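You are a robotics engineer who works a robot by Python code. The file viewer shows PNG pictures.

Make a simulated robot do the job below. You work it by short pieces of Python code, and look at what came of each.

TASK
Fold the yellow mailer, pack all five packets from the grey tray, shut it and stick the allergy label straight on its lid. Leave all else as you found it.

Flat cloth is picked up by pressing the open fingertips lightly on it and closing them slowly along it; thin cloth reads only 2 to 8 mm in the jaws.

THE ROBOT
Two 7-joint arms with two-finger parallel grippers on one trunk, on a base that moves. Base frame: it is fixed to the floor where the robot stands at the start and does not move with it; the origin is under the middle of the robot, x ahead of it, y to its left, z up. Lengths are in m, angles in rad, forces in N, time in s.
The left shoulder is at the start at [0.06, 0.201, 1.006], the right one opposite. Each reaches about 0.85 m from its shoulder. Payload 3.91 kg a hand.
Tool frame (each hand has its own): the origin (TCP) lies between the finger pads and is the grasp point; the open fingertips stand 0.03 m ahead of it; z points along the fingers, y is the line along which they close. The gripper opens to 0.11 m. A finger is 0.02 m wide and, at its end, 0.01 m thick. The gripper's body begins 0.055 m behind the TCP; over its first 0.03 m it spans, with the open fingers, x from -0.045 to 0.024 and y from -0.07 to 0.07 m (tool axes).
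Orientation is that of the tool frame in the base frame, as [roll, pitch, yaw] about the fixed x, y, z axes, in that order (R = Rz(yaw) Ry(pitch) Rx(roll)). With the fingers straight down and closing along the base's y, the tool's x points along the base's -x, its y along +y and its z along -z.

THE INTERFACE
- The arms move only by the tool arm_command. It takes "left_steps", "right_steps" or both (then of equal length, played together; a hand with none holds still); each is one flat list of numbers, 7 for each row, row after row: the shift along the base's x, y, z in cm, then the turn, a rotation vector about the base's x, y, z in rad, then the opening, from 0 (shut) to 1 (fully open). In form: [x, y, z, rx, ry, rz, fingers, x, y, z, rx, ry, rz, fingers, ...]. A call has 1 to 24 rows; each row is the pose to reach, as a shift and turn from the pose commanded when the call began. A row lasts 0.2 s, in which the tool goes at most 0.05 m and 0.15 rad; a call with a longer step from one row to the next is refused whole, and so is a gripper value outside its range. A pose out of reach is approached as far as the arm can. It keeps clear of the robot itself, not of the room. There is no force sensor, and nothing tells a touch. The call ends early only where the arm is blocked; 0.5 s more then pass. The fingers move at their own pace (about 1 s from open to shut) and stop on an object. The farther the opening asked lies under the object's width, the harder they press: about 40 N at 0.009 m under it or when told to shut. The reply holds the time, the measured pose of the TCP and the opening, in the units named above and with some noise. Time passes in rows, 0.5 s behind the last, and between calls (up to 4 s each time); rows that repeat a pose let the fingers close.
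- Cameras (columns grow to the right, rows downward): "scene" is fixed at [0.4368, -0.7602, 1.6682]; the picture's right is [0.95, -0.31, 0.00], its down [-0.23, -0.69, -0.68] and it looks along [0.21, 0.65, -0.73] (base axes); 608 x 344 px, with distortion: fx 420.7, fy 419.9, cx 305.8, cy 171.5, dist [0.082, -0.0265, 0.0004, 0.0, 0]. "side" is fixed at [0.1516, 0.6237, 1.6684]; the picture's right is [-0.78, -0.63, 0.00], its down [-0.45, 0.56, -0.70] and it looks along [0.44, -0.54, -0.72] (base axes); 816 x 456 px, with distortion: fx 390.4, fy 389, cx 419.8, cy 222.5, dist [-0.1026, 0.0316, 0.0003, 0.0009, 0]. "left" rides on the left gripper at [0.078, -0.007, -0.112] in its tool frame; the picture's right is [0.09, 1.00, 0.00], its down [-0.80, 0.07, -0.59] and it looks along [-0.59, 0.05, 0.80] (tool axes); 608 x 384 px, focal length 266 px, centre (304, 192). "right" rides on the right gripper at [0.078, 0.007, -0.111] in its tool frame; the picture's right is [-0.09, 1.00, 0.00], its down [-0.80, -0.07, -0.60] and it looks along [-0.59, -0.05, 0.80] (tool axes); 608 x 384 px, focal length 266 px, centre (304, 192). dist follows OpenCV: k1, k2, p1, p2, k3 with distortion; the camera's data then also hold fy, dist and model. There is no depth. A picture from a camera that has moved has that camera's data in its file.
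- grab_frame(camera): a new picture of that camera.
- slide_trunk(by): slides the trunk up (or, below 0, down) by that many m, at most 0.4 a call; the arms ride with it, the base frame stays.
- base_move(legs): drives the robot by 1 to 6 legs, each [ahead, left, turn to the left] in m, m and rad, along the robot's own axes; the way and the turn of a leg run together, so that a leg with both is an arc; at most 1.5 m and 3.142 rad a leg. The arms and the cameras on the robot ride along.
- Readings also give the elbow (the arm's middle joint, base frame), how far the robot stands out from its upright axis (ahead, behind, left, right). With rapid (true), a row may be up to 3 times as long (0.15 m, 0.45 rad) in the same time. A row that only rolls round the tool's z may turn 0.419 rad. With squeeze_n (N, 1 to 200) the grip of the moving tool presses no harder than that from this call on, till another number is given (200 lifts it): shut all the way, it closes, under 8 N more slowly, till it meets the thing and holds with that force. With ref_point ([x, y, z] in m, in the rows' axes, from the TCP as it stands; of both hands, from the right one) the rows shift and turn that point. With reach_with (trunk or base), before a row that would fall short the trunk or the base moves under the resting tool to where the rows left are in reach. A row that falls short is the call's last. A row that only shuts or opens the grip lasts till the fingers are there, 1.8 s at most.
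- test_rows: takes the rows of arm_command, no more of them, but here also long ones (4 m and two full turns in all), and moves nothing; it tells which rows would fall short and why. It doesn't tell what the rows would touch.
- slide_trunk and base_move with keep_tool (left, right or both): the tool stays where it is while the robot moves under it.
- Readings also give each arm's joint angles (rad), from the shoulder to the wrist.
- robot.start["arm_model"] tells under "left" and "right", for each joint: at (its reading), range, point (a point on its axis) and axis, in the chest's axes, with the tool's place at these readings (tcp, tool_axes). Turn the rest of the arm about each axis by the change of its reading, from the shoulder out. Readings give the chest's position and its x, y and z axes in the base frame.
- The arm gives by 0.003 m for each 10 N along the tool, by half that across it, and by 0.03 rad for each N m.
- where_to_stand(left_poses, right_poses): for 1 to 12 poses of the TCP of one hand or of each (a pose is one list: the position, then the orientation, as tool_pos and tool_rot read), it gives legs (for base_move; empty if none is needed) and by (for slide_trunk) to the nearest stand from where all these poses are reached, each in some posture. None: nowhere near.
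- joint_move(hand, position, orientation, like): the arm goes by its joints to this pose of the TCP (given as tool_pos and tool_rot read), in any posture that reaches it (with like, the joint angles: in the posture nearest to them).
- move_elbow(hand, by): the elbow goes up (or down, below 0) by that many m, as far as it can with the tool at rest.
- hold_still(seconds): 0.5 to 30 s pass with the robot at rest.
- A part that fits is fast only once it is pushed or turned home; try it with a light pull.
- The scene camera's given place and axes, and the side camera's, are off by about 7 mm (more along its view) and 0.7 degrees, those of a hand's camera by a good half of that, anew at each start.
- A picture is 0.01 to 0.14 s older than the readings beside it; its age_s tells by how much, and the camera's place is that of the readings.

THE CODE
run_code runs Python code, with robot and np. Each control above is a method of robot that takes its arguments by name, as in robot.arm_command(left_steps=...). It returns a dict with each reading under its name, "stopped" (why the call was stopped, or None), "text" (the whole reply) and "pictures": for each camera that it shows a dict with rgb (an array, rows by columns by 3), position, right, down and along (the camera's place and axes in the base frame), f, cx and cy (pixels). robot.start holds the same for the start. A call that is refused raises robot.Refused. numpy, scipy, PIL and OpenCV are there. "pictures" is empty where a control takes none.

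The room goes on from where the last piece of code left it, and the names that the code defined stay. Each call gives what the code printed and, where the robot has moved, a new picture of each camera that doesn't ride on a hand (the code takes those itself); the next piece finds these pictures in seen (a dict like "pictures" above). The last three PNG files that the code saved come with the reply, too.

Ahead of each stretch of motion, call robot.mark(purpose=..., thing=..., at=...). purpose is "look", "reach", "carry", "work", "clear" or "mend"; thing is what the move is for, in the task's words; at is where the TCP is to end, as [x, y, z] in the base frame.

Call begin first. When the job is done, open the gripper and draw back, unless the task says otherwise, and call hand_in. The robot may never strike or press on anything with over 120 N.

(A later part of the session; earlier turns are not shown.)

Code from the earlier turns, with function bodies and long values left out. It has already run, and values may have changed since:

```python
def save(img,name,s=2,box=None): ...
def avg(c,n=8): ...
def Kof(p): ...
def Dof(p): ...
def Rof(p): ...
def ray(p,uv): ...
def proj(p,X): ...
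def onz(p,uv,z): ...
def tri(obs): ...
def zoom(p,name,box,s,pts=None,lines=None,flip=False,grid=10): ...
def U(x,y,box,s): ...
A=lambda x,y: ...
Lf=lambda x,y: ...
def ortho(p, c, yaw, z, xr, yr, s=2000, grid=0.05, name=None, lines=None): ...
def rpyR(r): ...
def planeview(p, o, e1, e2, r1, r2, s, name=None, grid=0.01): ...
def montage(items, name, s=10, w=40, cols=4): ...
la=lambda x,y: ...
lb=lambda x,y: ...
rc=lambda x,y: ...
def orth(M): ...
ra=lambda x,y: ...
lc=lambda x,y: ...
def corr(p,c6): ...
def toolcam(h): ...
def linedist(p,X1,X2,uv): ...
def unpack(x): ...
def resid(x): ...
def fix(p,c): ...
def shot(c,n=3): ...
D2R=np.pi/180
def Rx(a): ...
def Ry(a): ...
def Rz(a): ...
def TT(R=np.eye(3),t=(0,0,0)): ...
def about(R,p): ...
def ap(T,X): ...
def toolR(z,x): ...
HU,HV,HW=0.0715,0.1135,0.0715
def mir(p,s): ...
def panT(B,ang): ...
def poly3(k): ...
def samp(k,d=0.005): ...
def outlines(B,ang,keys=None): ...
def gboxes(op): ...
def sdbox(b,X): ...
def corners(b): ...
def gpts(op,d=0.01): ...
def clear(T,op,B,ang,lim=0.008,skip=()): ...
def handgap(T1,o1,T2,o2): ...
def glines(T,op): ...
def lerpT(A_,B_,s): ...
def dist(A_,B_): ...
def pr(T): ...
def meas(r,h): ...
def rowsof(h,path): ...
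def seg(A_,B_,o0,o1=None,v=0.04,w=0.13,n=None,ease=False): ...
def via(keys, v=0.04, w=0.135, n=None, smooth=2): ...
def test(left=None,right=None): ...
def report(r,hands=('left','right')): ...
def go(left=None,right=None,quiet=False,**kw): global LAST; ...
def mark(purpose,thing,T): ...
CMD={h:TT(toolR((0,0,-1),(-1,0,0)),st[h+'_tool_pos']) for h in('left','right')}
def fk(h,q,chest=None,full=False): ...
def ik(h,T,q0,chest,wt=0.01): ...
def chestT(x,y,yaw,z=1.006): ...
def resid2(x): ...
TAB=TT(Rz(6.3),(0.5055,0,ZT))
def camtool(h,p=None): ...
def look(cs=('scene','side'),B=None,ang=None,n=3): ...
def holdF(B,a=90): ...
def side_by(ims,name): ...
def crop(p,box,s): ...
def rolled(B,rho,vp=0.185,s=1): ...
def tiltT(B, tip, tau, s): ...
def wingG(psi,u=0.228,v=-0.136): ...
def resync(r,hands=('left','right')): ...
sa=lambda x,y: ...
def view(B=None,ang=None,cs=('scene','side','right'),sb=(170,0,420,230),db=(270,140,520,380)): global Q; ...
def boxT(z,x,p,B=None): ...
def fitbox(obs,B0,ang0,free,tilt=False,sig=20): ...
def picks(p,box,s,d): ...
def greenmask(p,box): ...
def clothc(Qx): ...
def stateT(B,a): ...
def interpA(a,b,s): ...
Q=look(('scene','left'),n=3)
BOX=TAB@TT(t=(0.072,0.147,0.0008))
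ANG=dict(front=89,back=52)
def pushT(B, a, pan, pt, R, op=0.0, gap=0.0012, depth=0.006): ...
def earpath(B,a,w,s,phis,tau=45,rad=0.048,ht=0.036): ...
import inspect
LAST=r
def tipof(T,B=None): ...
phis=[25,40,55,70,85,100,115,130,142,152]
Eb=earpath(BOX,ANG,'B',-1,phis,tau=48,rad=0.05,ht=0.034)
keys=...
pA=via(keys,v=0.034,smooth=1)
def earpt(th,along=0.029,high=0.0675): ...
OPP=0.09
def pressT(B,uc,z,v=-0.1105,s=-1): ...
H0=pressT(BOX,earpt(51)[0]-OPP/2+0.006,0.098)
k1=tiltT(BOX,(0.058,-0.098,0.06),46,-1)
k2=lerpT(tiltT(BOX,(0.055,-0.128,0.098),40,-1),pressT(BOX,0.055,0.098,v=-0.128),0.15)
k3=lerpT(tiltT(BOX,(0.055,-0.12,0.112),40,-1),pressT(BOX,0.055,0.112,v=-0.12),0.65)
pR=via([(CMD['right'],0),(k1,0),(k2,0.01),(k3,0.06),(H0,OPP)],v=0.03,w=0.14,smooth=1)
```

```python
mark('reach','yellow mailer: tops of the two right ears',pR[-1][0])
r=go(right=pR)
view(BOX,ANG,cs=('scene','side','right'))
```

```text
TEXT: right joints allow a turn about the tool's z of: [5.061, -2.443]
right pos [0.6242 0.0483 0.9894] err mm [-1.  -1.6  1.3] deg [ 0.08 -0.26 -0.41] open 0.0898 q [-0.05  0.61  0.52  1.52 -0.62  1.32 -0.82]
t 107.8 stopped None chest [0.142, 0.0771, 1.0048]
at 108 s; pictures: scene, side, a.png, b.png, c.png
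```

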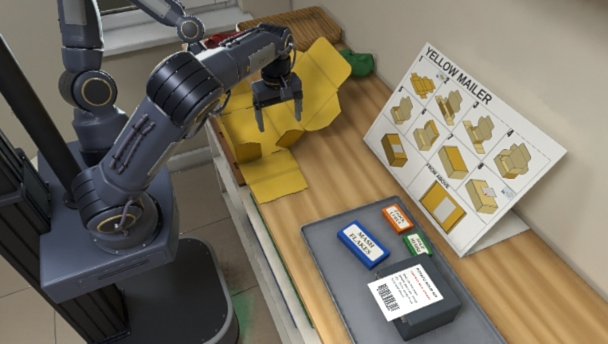

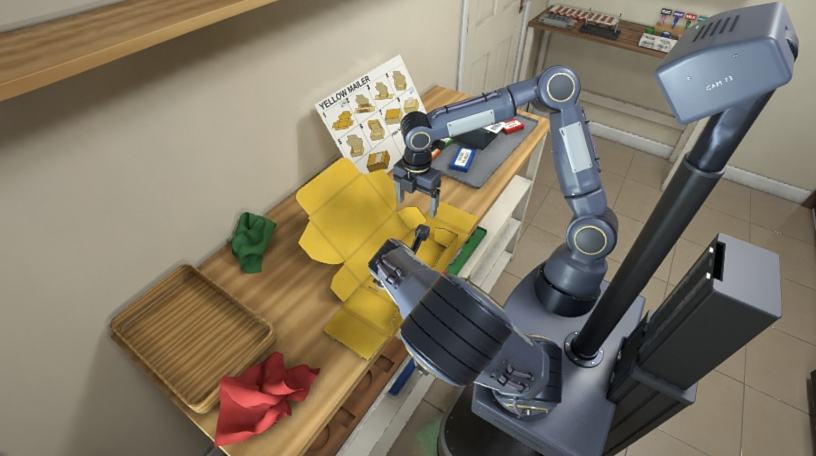

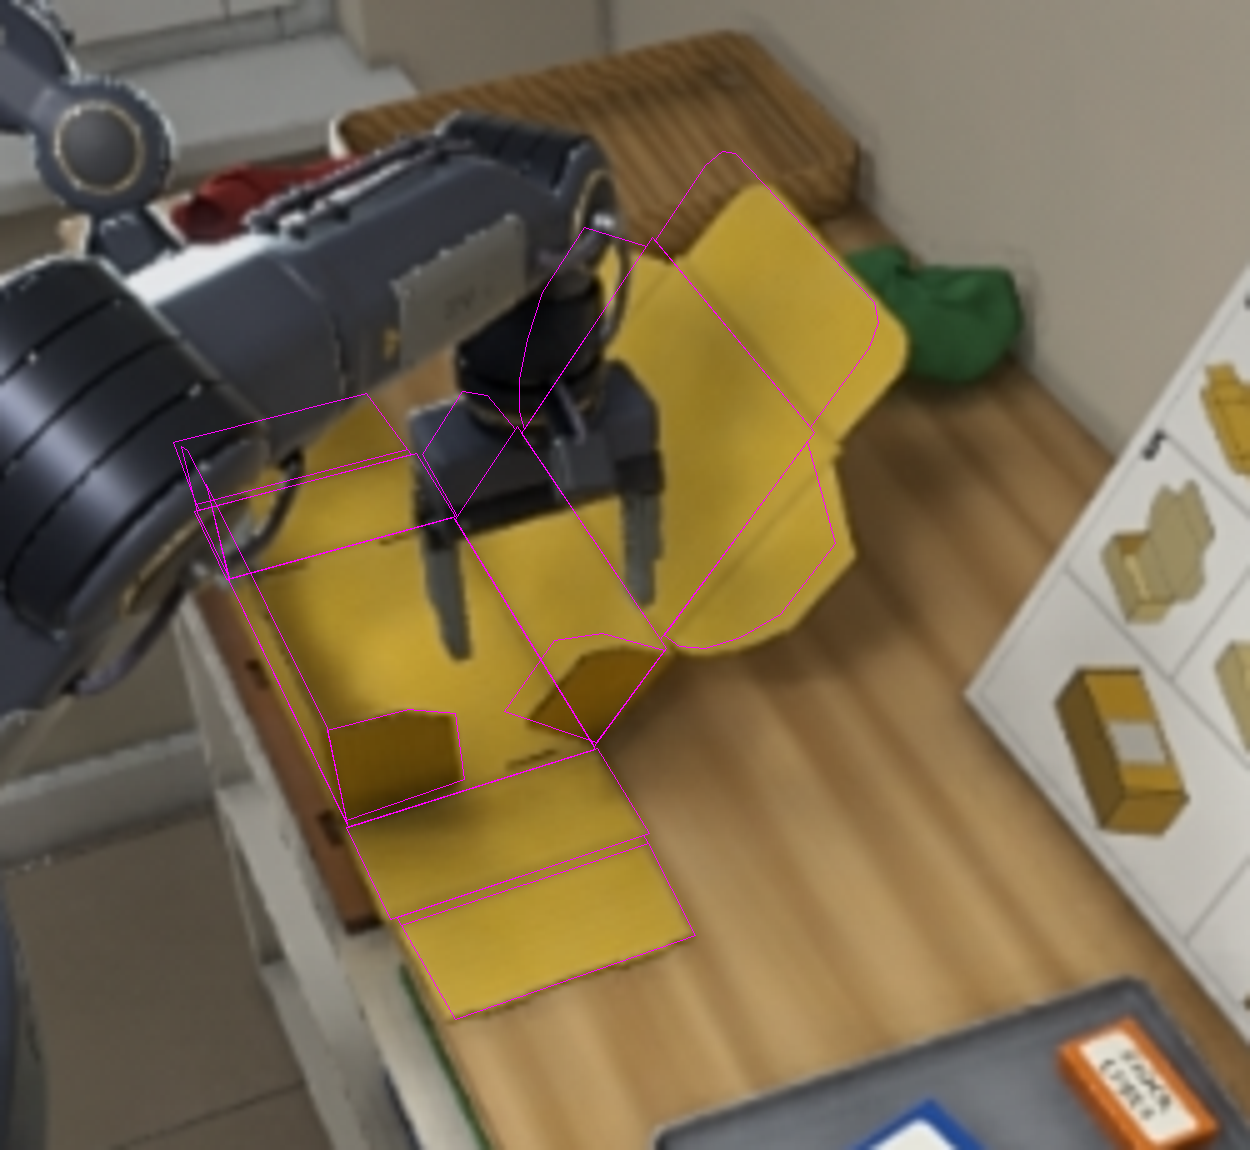

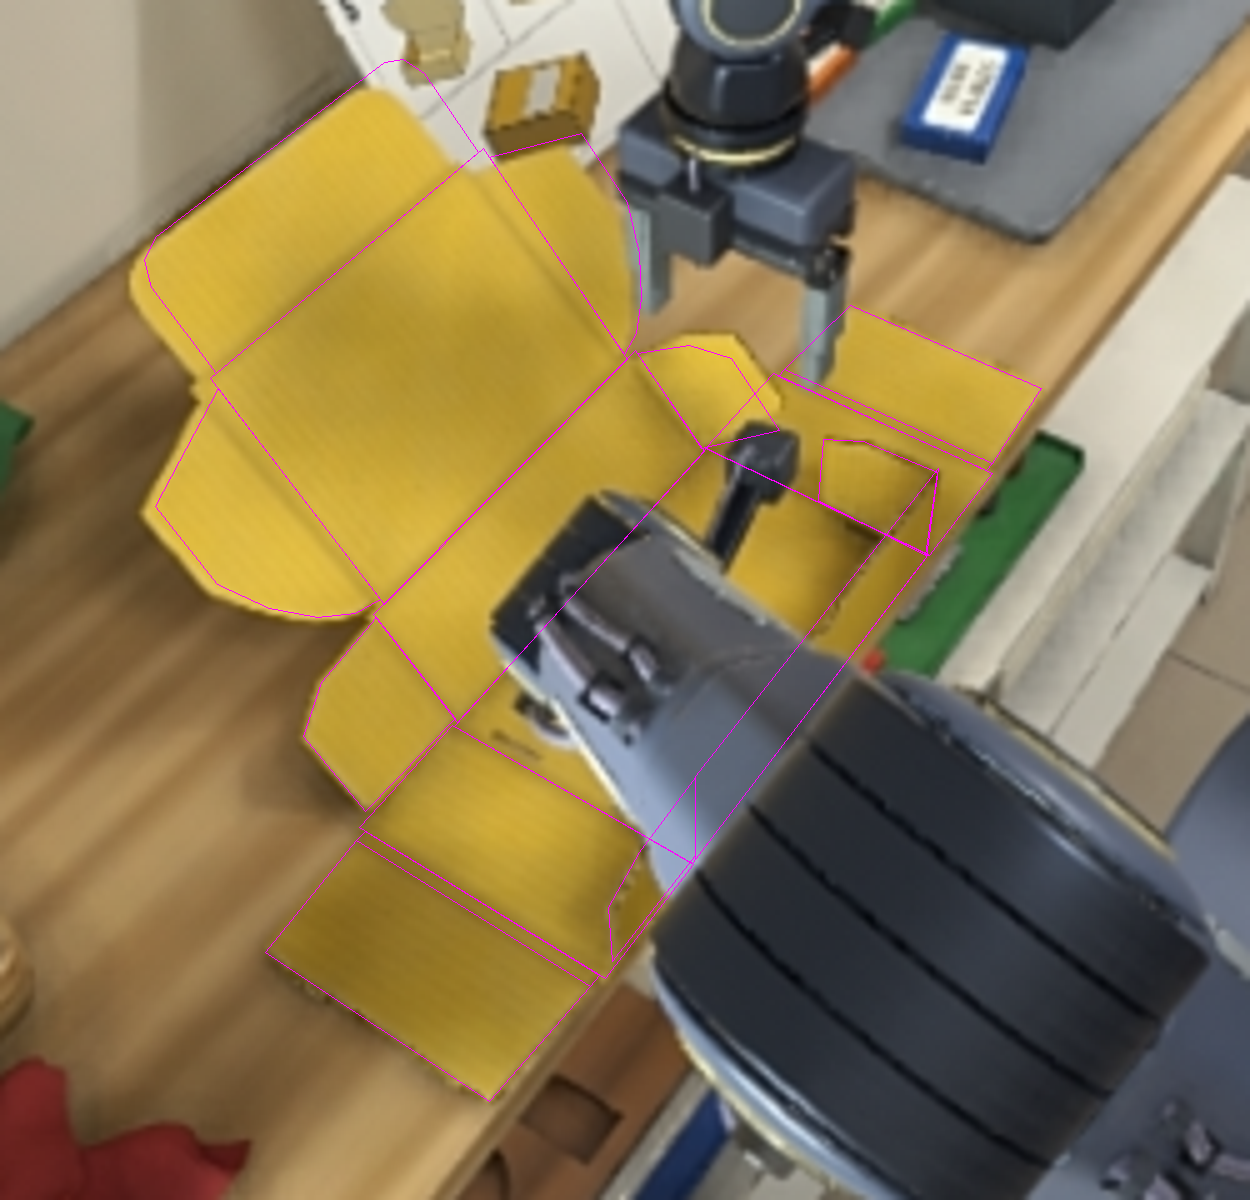

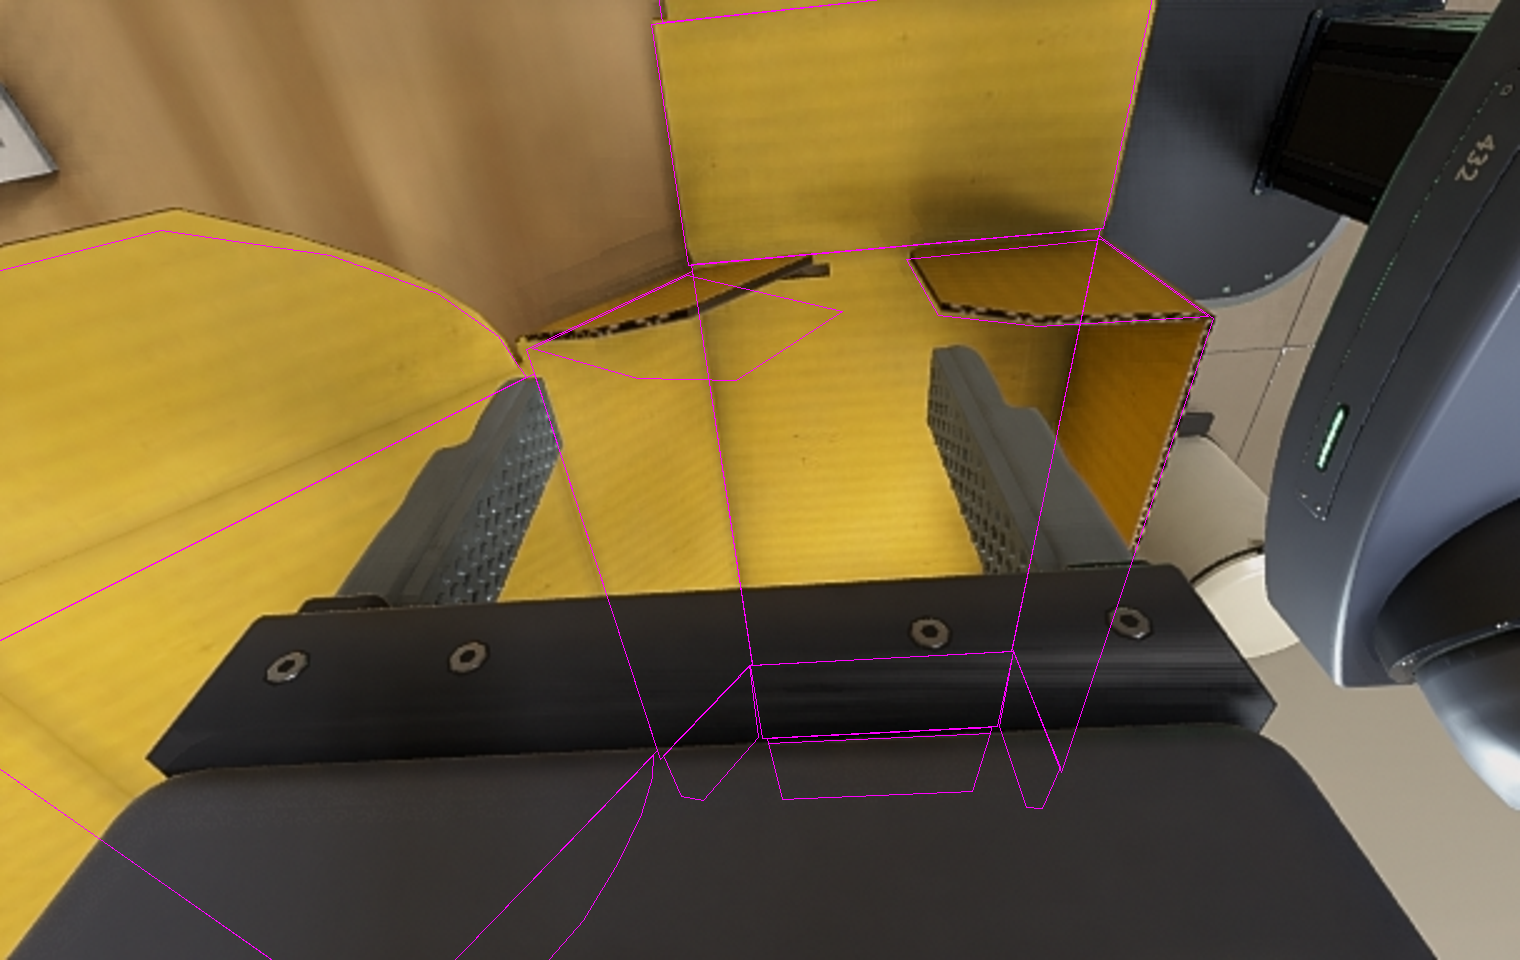

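```python
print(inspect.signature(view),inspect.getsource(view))
sb=(170,0,420,230); db=(290,140,540,380)
obs=picks(Q['right'],(0,0,608,384),2.5,{'eB2R':(690,315),'eB0R':(812,257),'eF0R':(909,256),'eF1R':(940,306),'eF2R':(1045,320),'fwR':(1213,317),'wing2R':(176,208),'bwR':(517,343),'cFR':(1103,232),'oFR':(1152,0)})
obs=obs[:-1]
B1,A1=fitbox(obs,BOX,dict(ANG,earBR=70,back=47),['back','lid','earBR','earFR','front'])
view(B1,A1,cs=('scene','side','right'))
```

```text
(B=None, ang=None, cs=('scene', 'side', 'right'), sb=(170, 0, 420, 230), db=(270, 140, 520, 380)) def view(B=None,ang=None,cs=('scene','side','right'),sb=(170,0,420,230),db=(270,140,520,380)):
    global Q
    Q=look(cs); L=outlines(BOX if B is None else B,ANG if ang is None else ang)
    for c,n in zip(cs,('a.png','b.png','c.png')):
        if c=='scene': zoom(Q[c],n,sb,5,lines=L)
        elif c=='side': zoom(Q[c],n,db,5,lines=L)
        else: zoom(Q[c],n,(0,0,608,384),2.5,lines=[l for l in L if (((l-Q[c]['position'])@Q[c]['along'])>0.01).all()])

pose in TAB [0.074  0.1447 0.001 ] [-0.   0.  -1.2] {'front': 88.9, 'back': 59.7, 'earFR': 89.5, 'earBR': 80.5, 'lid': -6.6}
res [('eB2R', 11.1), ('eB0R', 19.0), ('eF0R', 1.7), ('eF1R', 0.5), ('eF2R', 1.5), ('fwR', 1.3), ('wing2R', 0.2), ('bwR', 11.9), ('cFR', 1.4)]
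at 108 s; pictures: a.png, b.png, c.png
```

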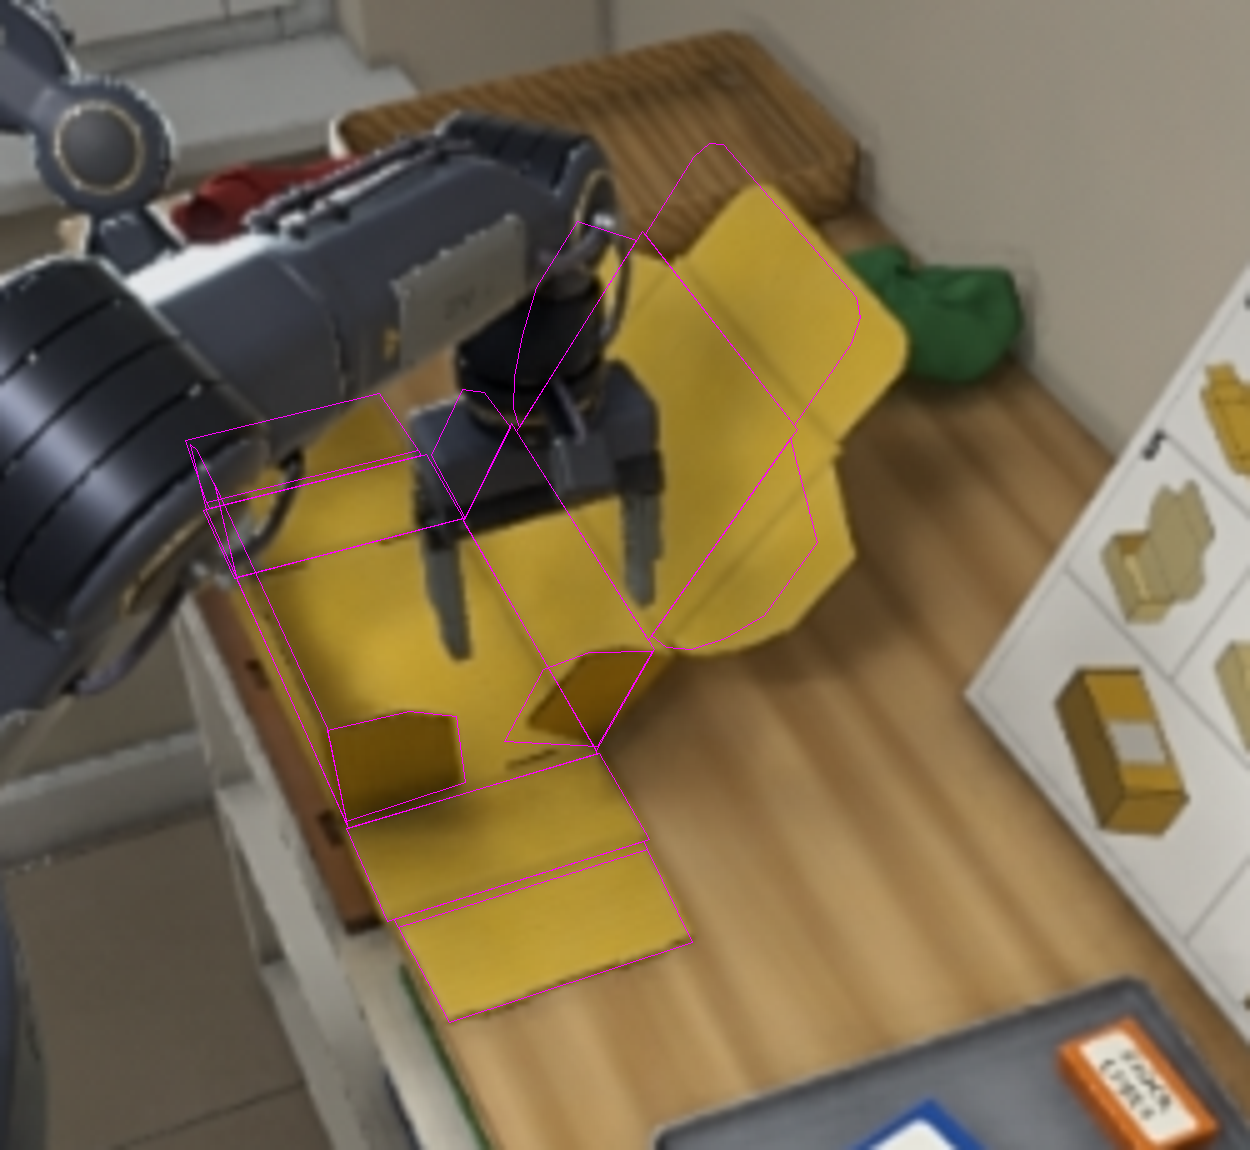

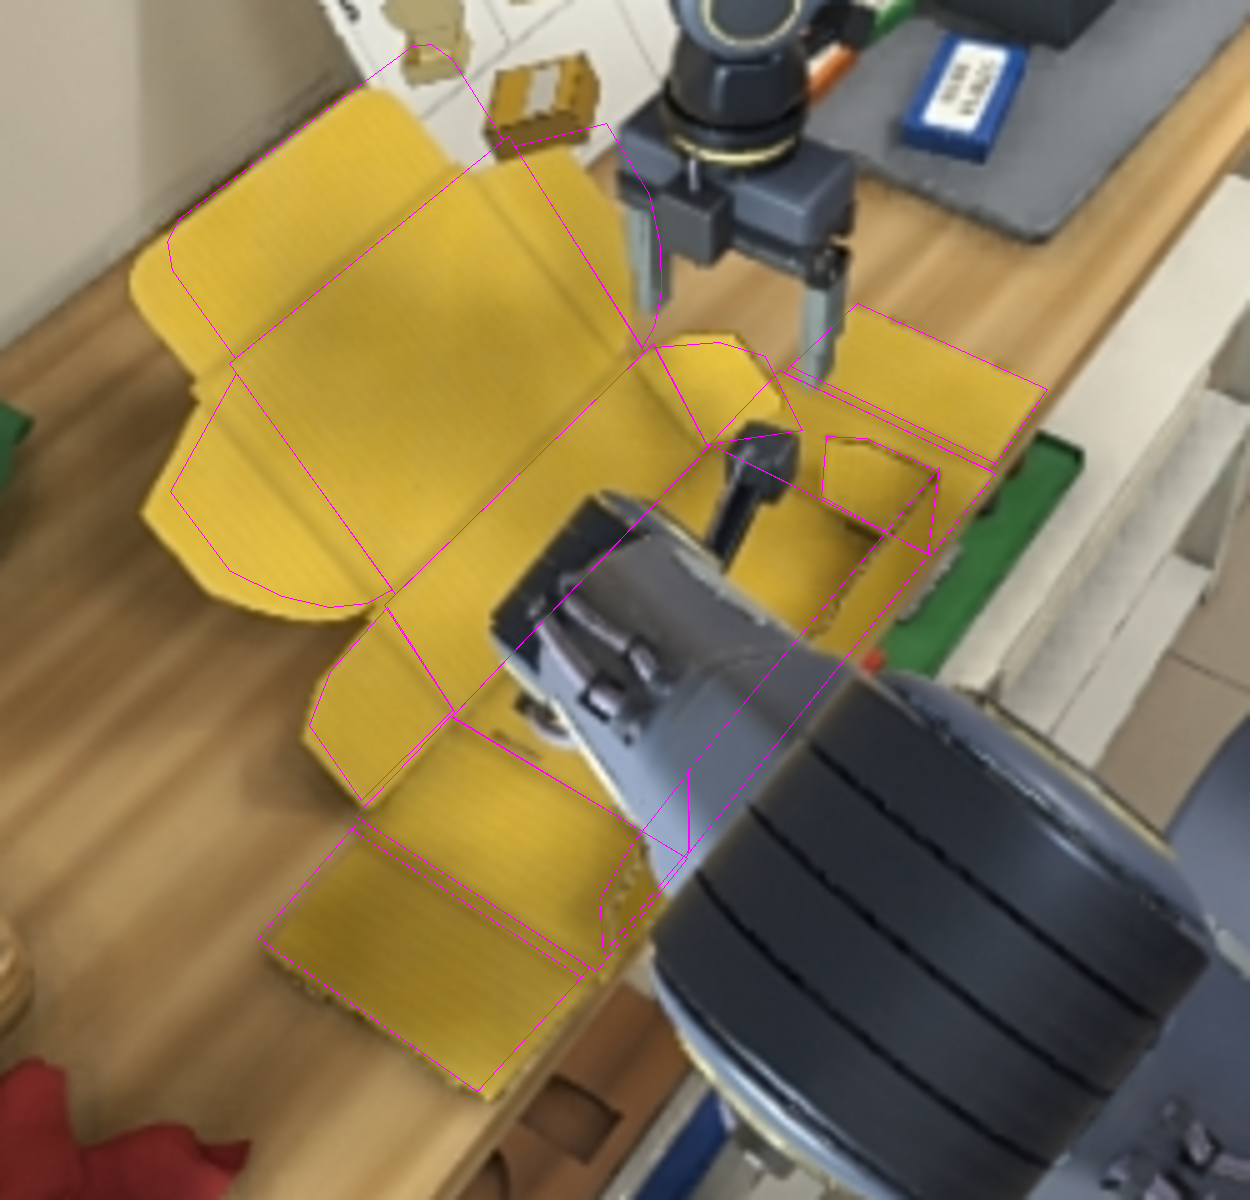

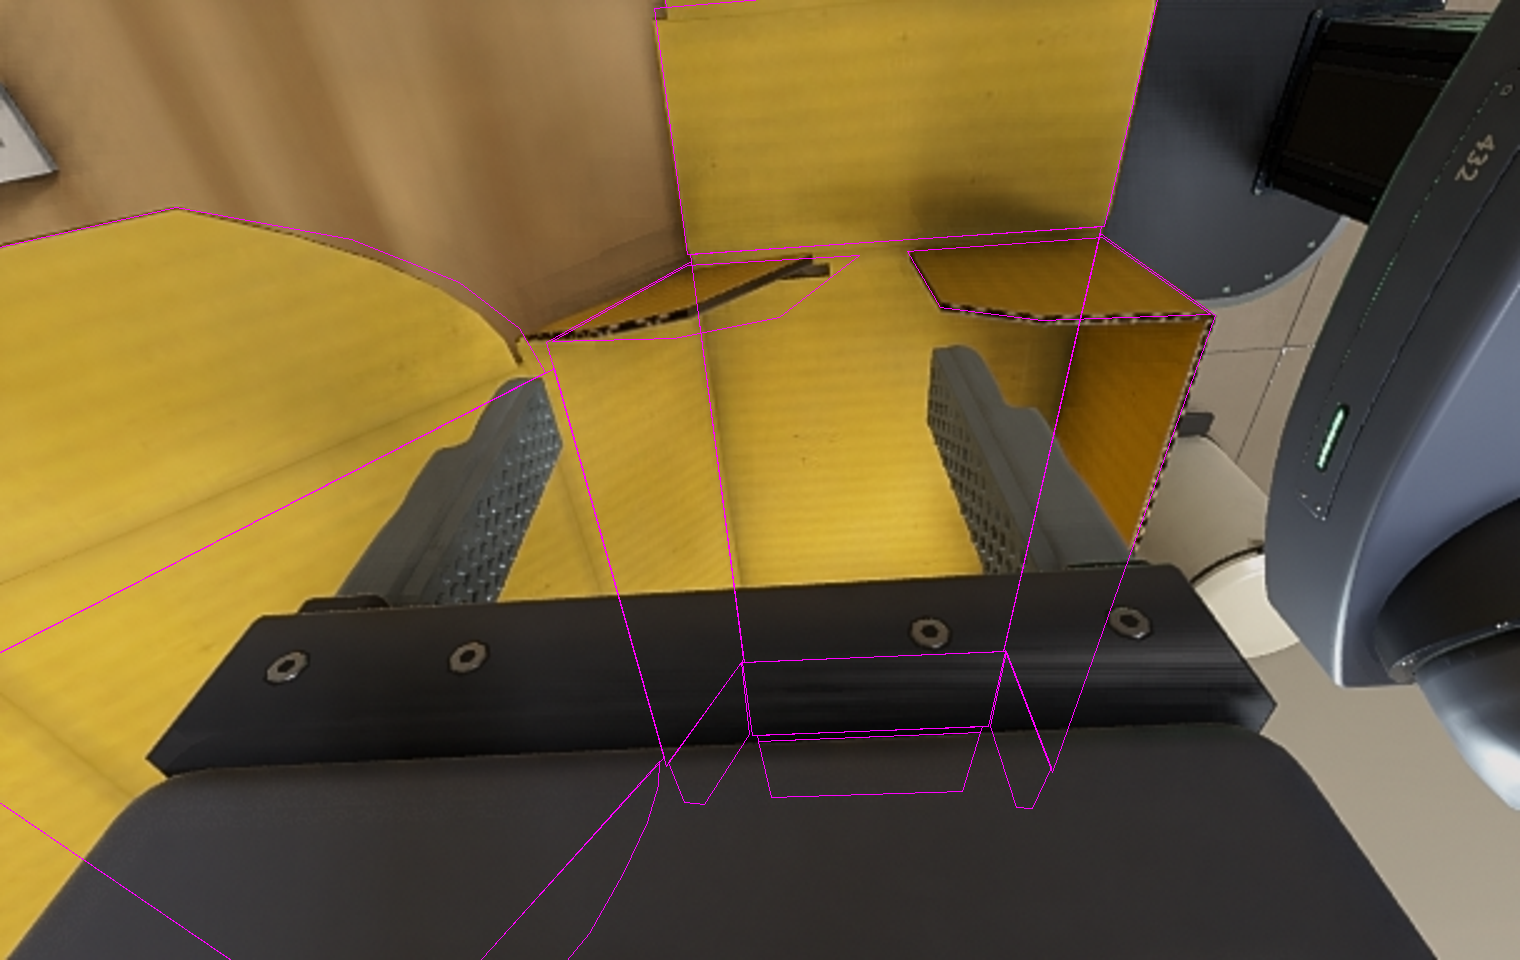

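```python
sb=(170,0,420,230); db=(270,140,520,380); hb=(0,0,608,384)
obs=picks(Q['right'],hb,2.5,{'eB1R':(692,314),'eB0R':(812,257),'eF0R':(909,256),'eF1R':(940,306),'eF2R':(1045,320),'fwR':(1213,317),'wing2R':(176,208),'bwR':(517,343),'cFR':(1103,232)})
obs+=picks(Q['scene'],sb,5,{'eB0R':(527,722),'eB1R':(580,657),'wingR':(855,553),'inFR':(455,1019),'inBR':(694,935)})
obs+=picks(Q['side'],db,5,{'wingL':(141,514),'wingR':(565,147),'inBL':(268,952),'inFL':(490,1101),'inBR':(853,307),'inFR':(1042,389),'eB0L':(366,810),'eB1R':(735,335)})
B1,A1=fitbox(obs,BOX,dict(ANG,earBR=70,back=47),['back','lid','earBR','earFR','front'])
view(B1,A1,cs=('right',))
```

```text
pose in TAB [0.0709 0.1469 0.0001] [ 0.1  0.1 -0.1] {'front': 89.5, 'back': 45.0, 'earFR': 88.5, 'earBR': 74.8, 'lid': 0.6}
res [('eB1R', 0.6), ('eB0R', 4.4), ('eF0R', 1.3), ('eF1R', 0.6), ('eF2R', 1.9), ('fwR', 0.6), ('wing2R', 8.7), ('bwR', 1.0), ('cFR', 1.3), ('eB0R', 0.9), ('eB1R', 0.9), ('wingR', 1.1), ('inFR', 0.8), ('inBR', 0.8), ('wingL', 0.5), ('wingR', 0.5), ('inBL', 0.4), ('inFL', 0.4), ('inBR', 0.2), ('inFR', 0.5), ('eB0L', 0.5), ('eB1R', 0.3)]
at 108 s; pictures: a.png
```

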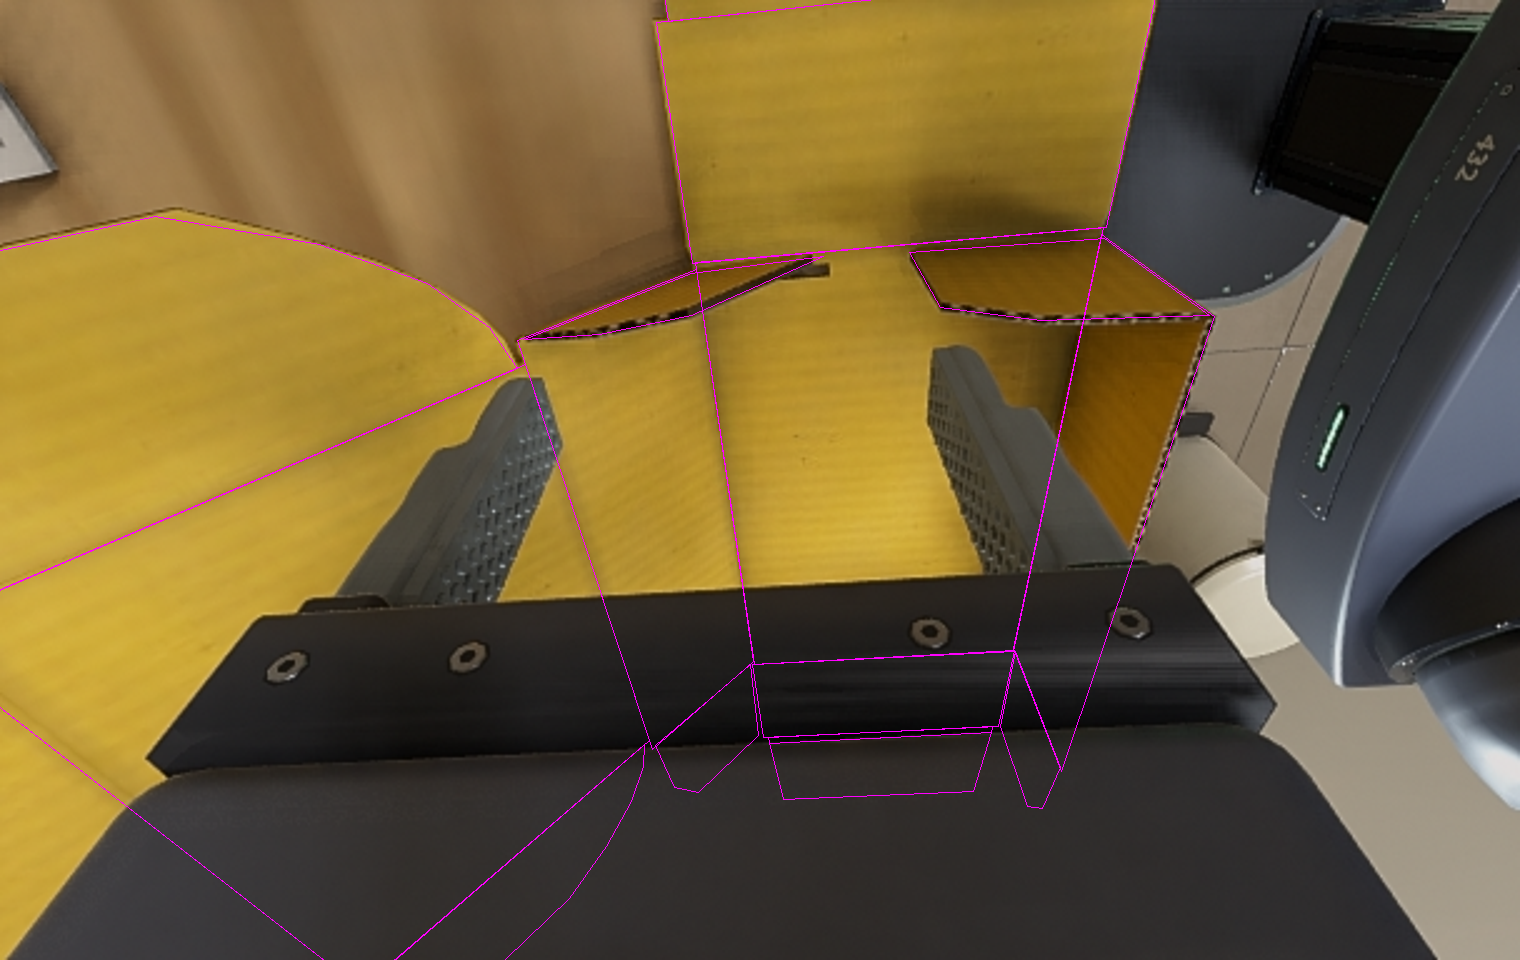

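```python
BOX=TAB@TT(t=(0.0713,0.147,0.0008)); ANG.update(back=45,earBR=75,earFR=88.5,front=89.5)
pts=[(0.103,0.084),(0.101,0.069)]+[(earpt(t)[0],earpt(t)[1]-0.003) for t in (51,58,65,72,79)]+[(0.0485,0.0678),(0.0425,0.067),(0.0425,0.0648)]
pR=[(pressT(BOX,u-OPP/2,z,v=-0.1145),OPP) for u,z in pts]
print(test(right=pR))
mark('work','yellow mailer: press the back wall upright by its ear',pR[-1][0])
r=go(right=pR)
ANG['back']=90
view(BOX,ANG,cs=('scene','side','right'))
```

```text
every row is in reach
TEXT: right joints allow a turn about the tool's z of: [5.236, -2.618]
right pos [0.5711 0.0367 0.9595] err mm [ 0.8 -3.2  4.6] deg [ 0.12 -0.6  -0.41] open 0.0896 q [-0.03  0.51  0.52  1.78 -0.61  1.17 -0.73]
t 110.0 stopped None chest [0.1417, 0.0772, 1.0049]
at 110 s; pictures: scene, side, a.png, b.png, c.png
```

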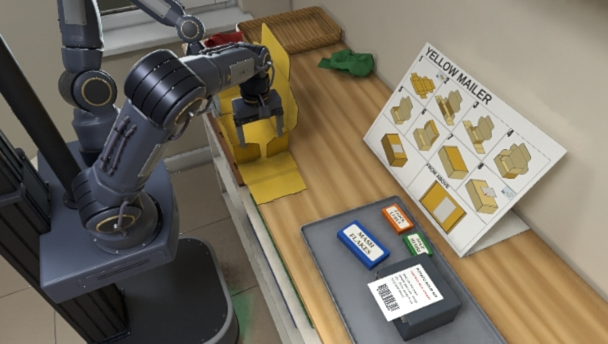

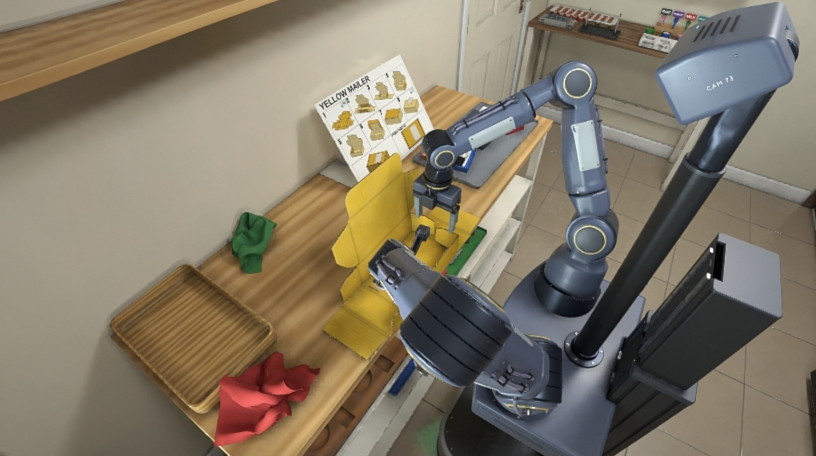

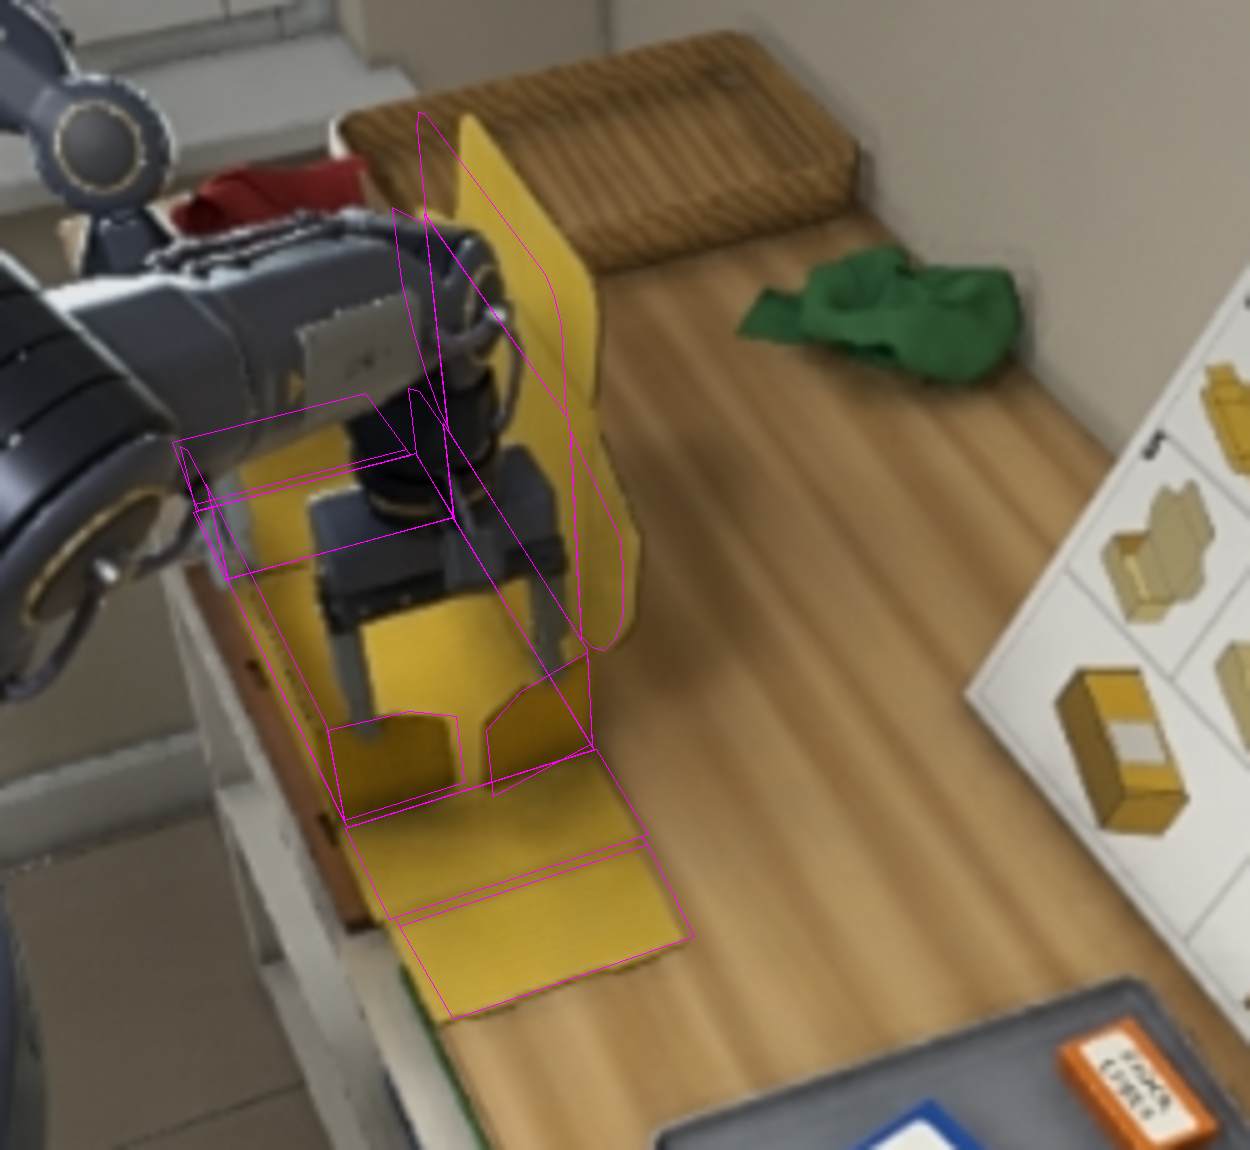

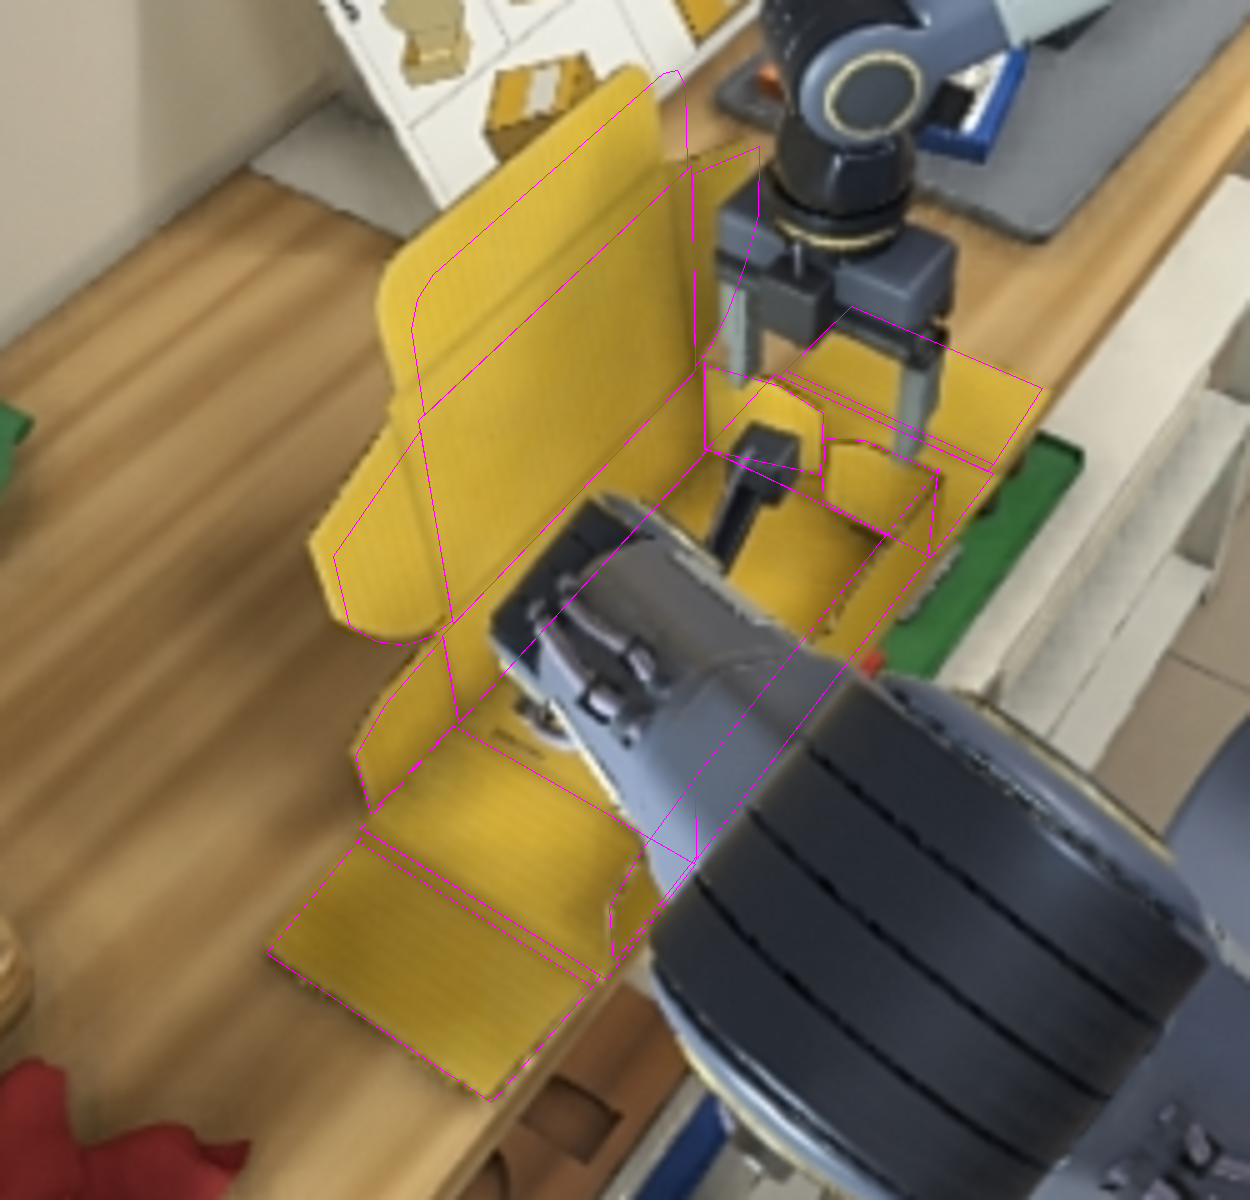

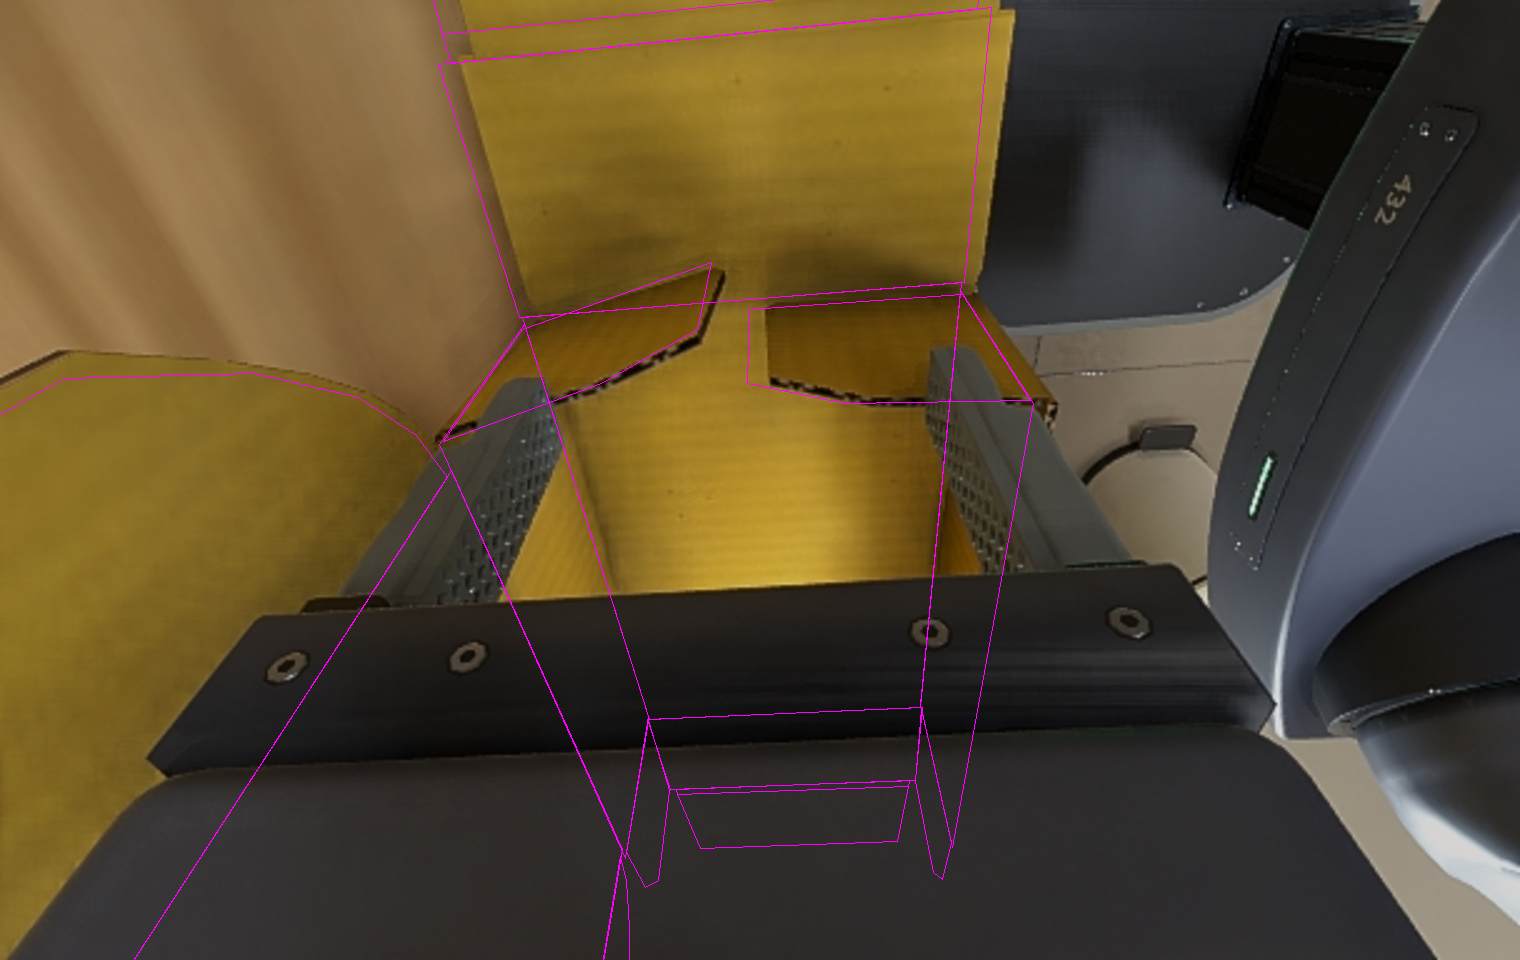

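```python
obs=picks(Q['right'],hb,2.5,{'eB1R':(699,342),'eB0R':(724,271),'eF0R':(765,306),'eF1R':(771,382),'eF2R':(868,403),'fwR':(1055,404),'bwR':(437,438),'cFR':(976,294),'oFR':(1014,10),'oBR':(459,56)})
obs+=picks(Q['scene'],sb,5,{'wingR':(640,538),'inFR':(443,1024),'inBR':(688,941)})
obs+=picks(Q['side'],db,5,{'wingL':(308,545),'inBL':(270,953),'inFL':(486,1101),'inFR':(1047,389),'eB0L':(371,813),'eB1L':(350,751)})
B1,A1=fitbox(obs,BOX,dict(ANG,back=86),['back','lid','earBR','earFR','front'])
view(B1,A1,cs=('side','left','right'))
report(LAST)
```

```text
pose in TAB [0.0683 0.1469 0.0003] [-0.1  0.1 -0.9] {'front': 88.7, 'back': 85.4, 'earFR': 88.1, 'earBR': 76.2, 'lid': -0.0}
res [('eB1R', 0.4), ('eB0R', 1.0), ('eF0R', 0.5), ('eF1R', 1.2), ('eF2R', 0.0), ('fwR', 0.6), ('bwR', 0.9), ('cFR', 1.0), ('oFR', 0.1), ('oBR', 0.5), ('wingR', 0.1), ('inFR', 0.6), ('inBR', 1.1), ('wingL', 0.7), ('inBL', 0.7), ('inFL', 0.7), ('inFR', 1.6), ('eB0L', 0.2), ('eB1L', 0.2)]
left pos [0.4788 0.209  0.934 ] err mm [-3.   1.3  1.9] deg [ 0.05 -0.22 -0.62] open 0.0027 q [0.4  0.29 0.62 2.16 0.   0.7  1.74]
right pos [0.5711 0.0367 0.9595] err mm [ 0.8 -3.2  4.6] deg [ 0.12 -0.6  -0.41] open 0.0896 q [-0.03  0.51  0.52  1.78 -0.61  1.17 -0.73]
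t 110.0 stopped None chest [0.1417, 0.0772, 1.0049]
at 110 s; pictures: a.png, b.png, c.png
```

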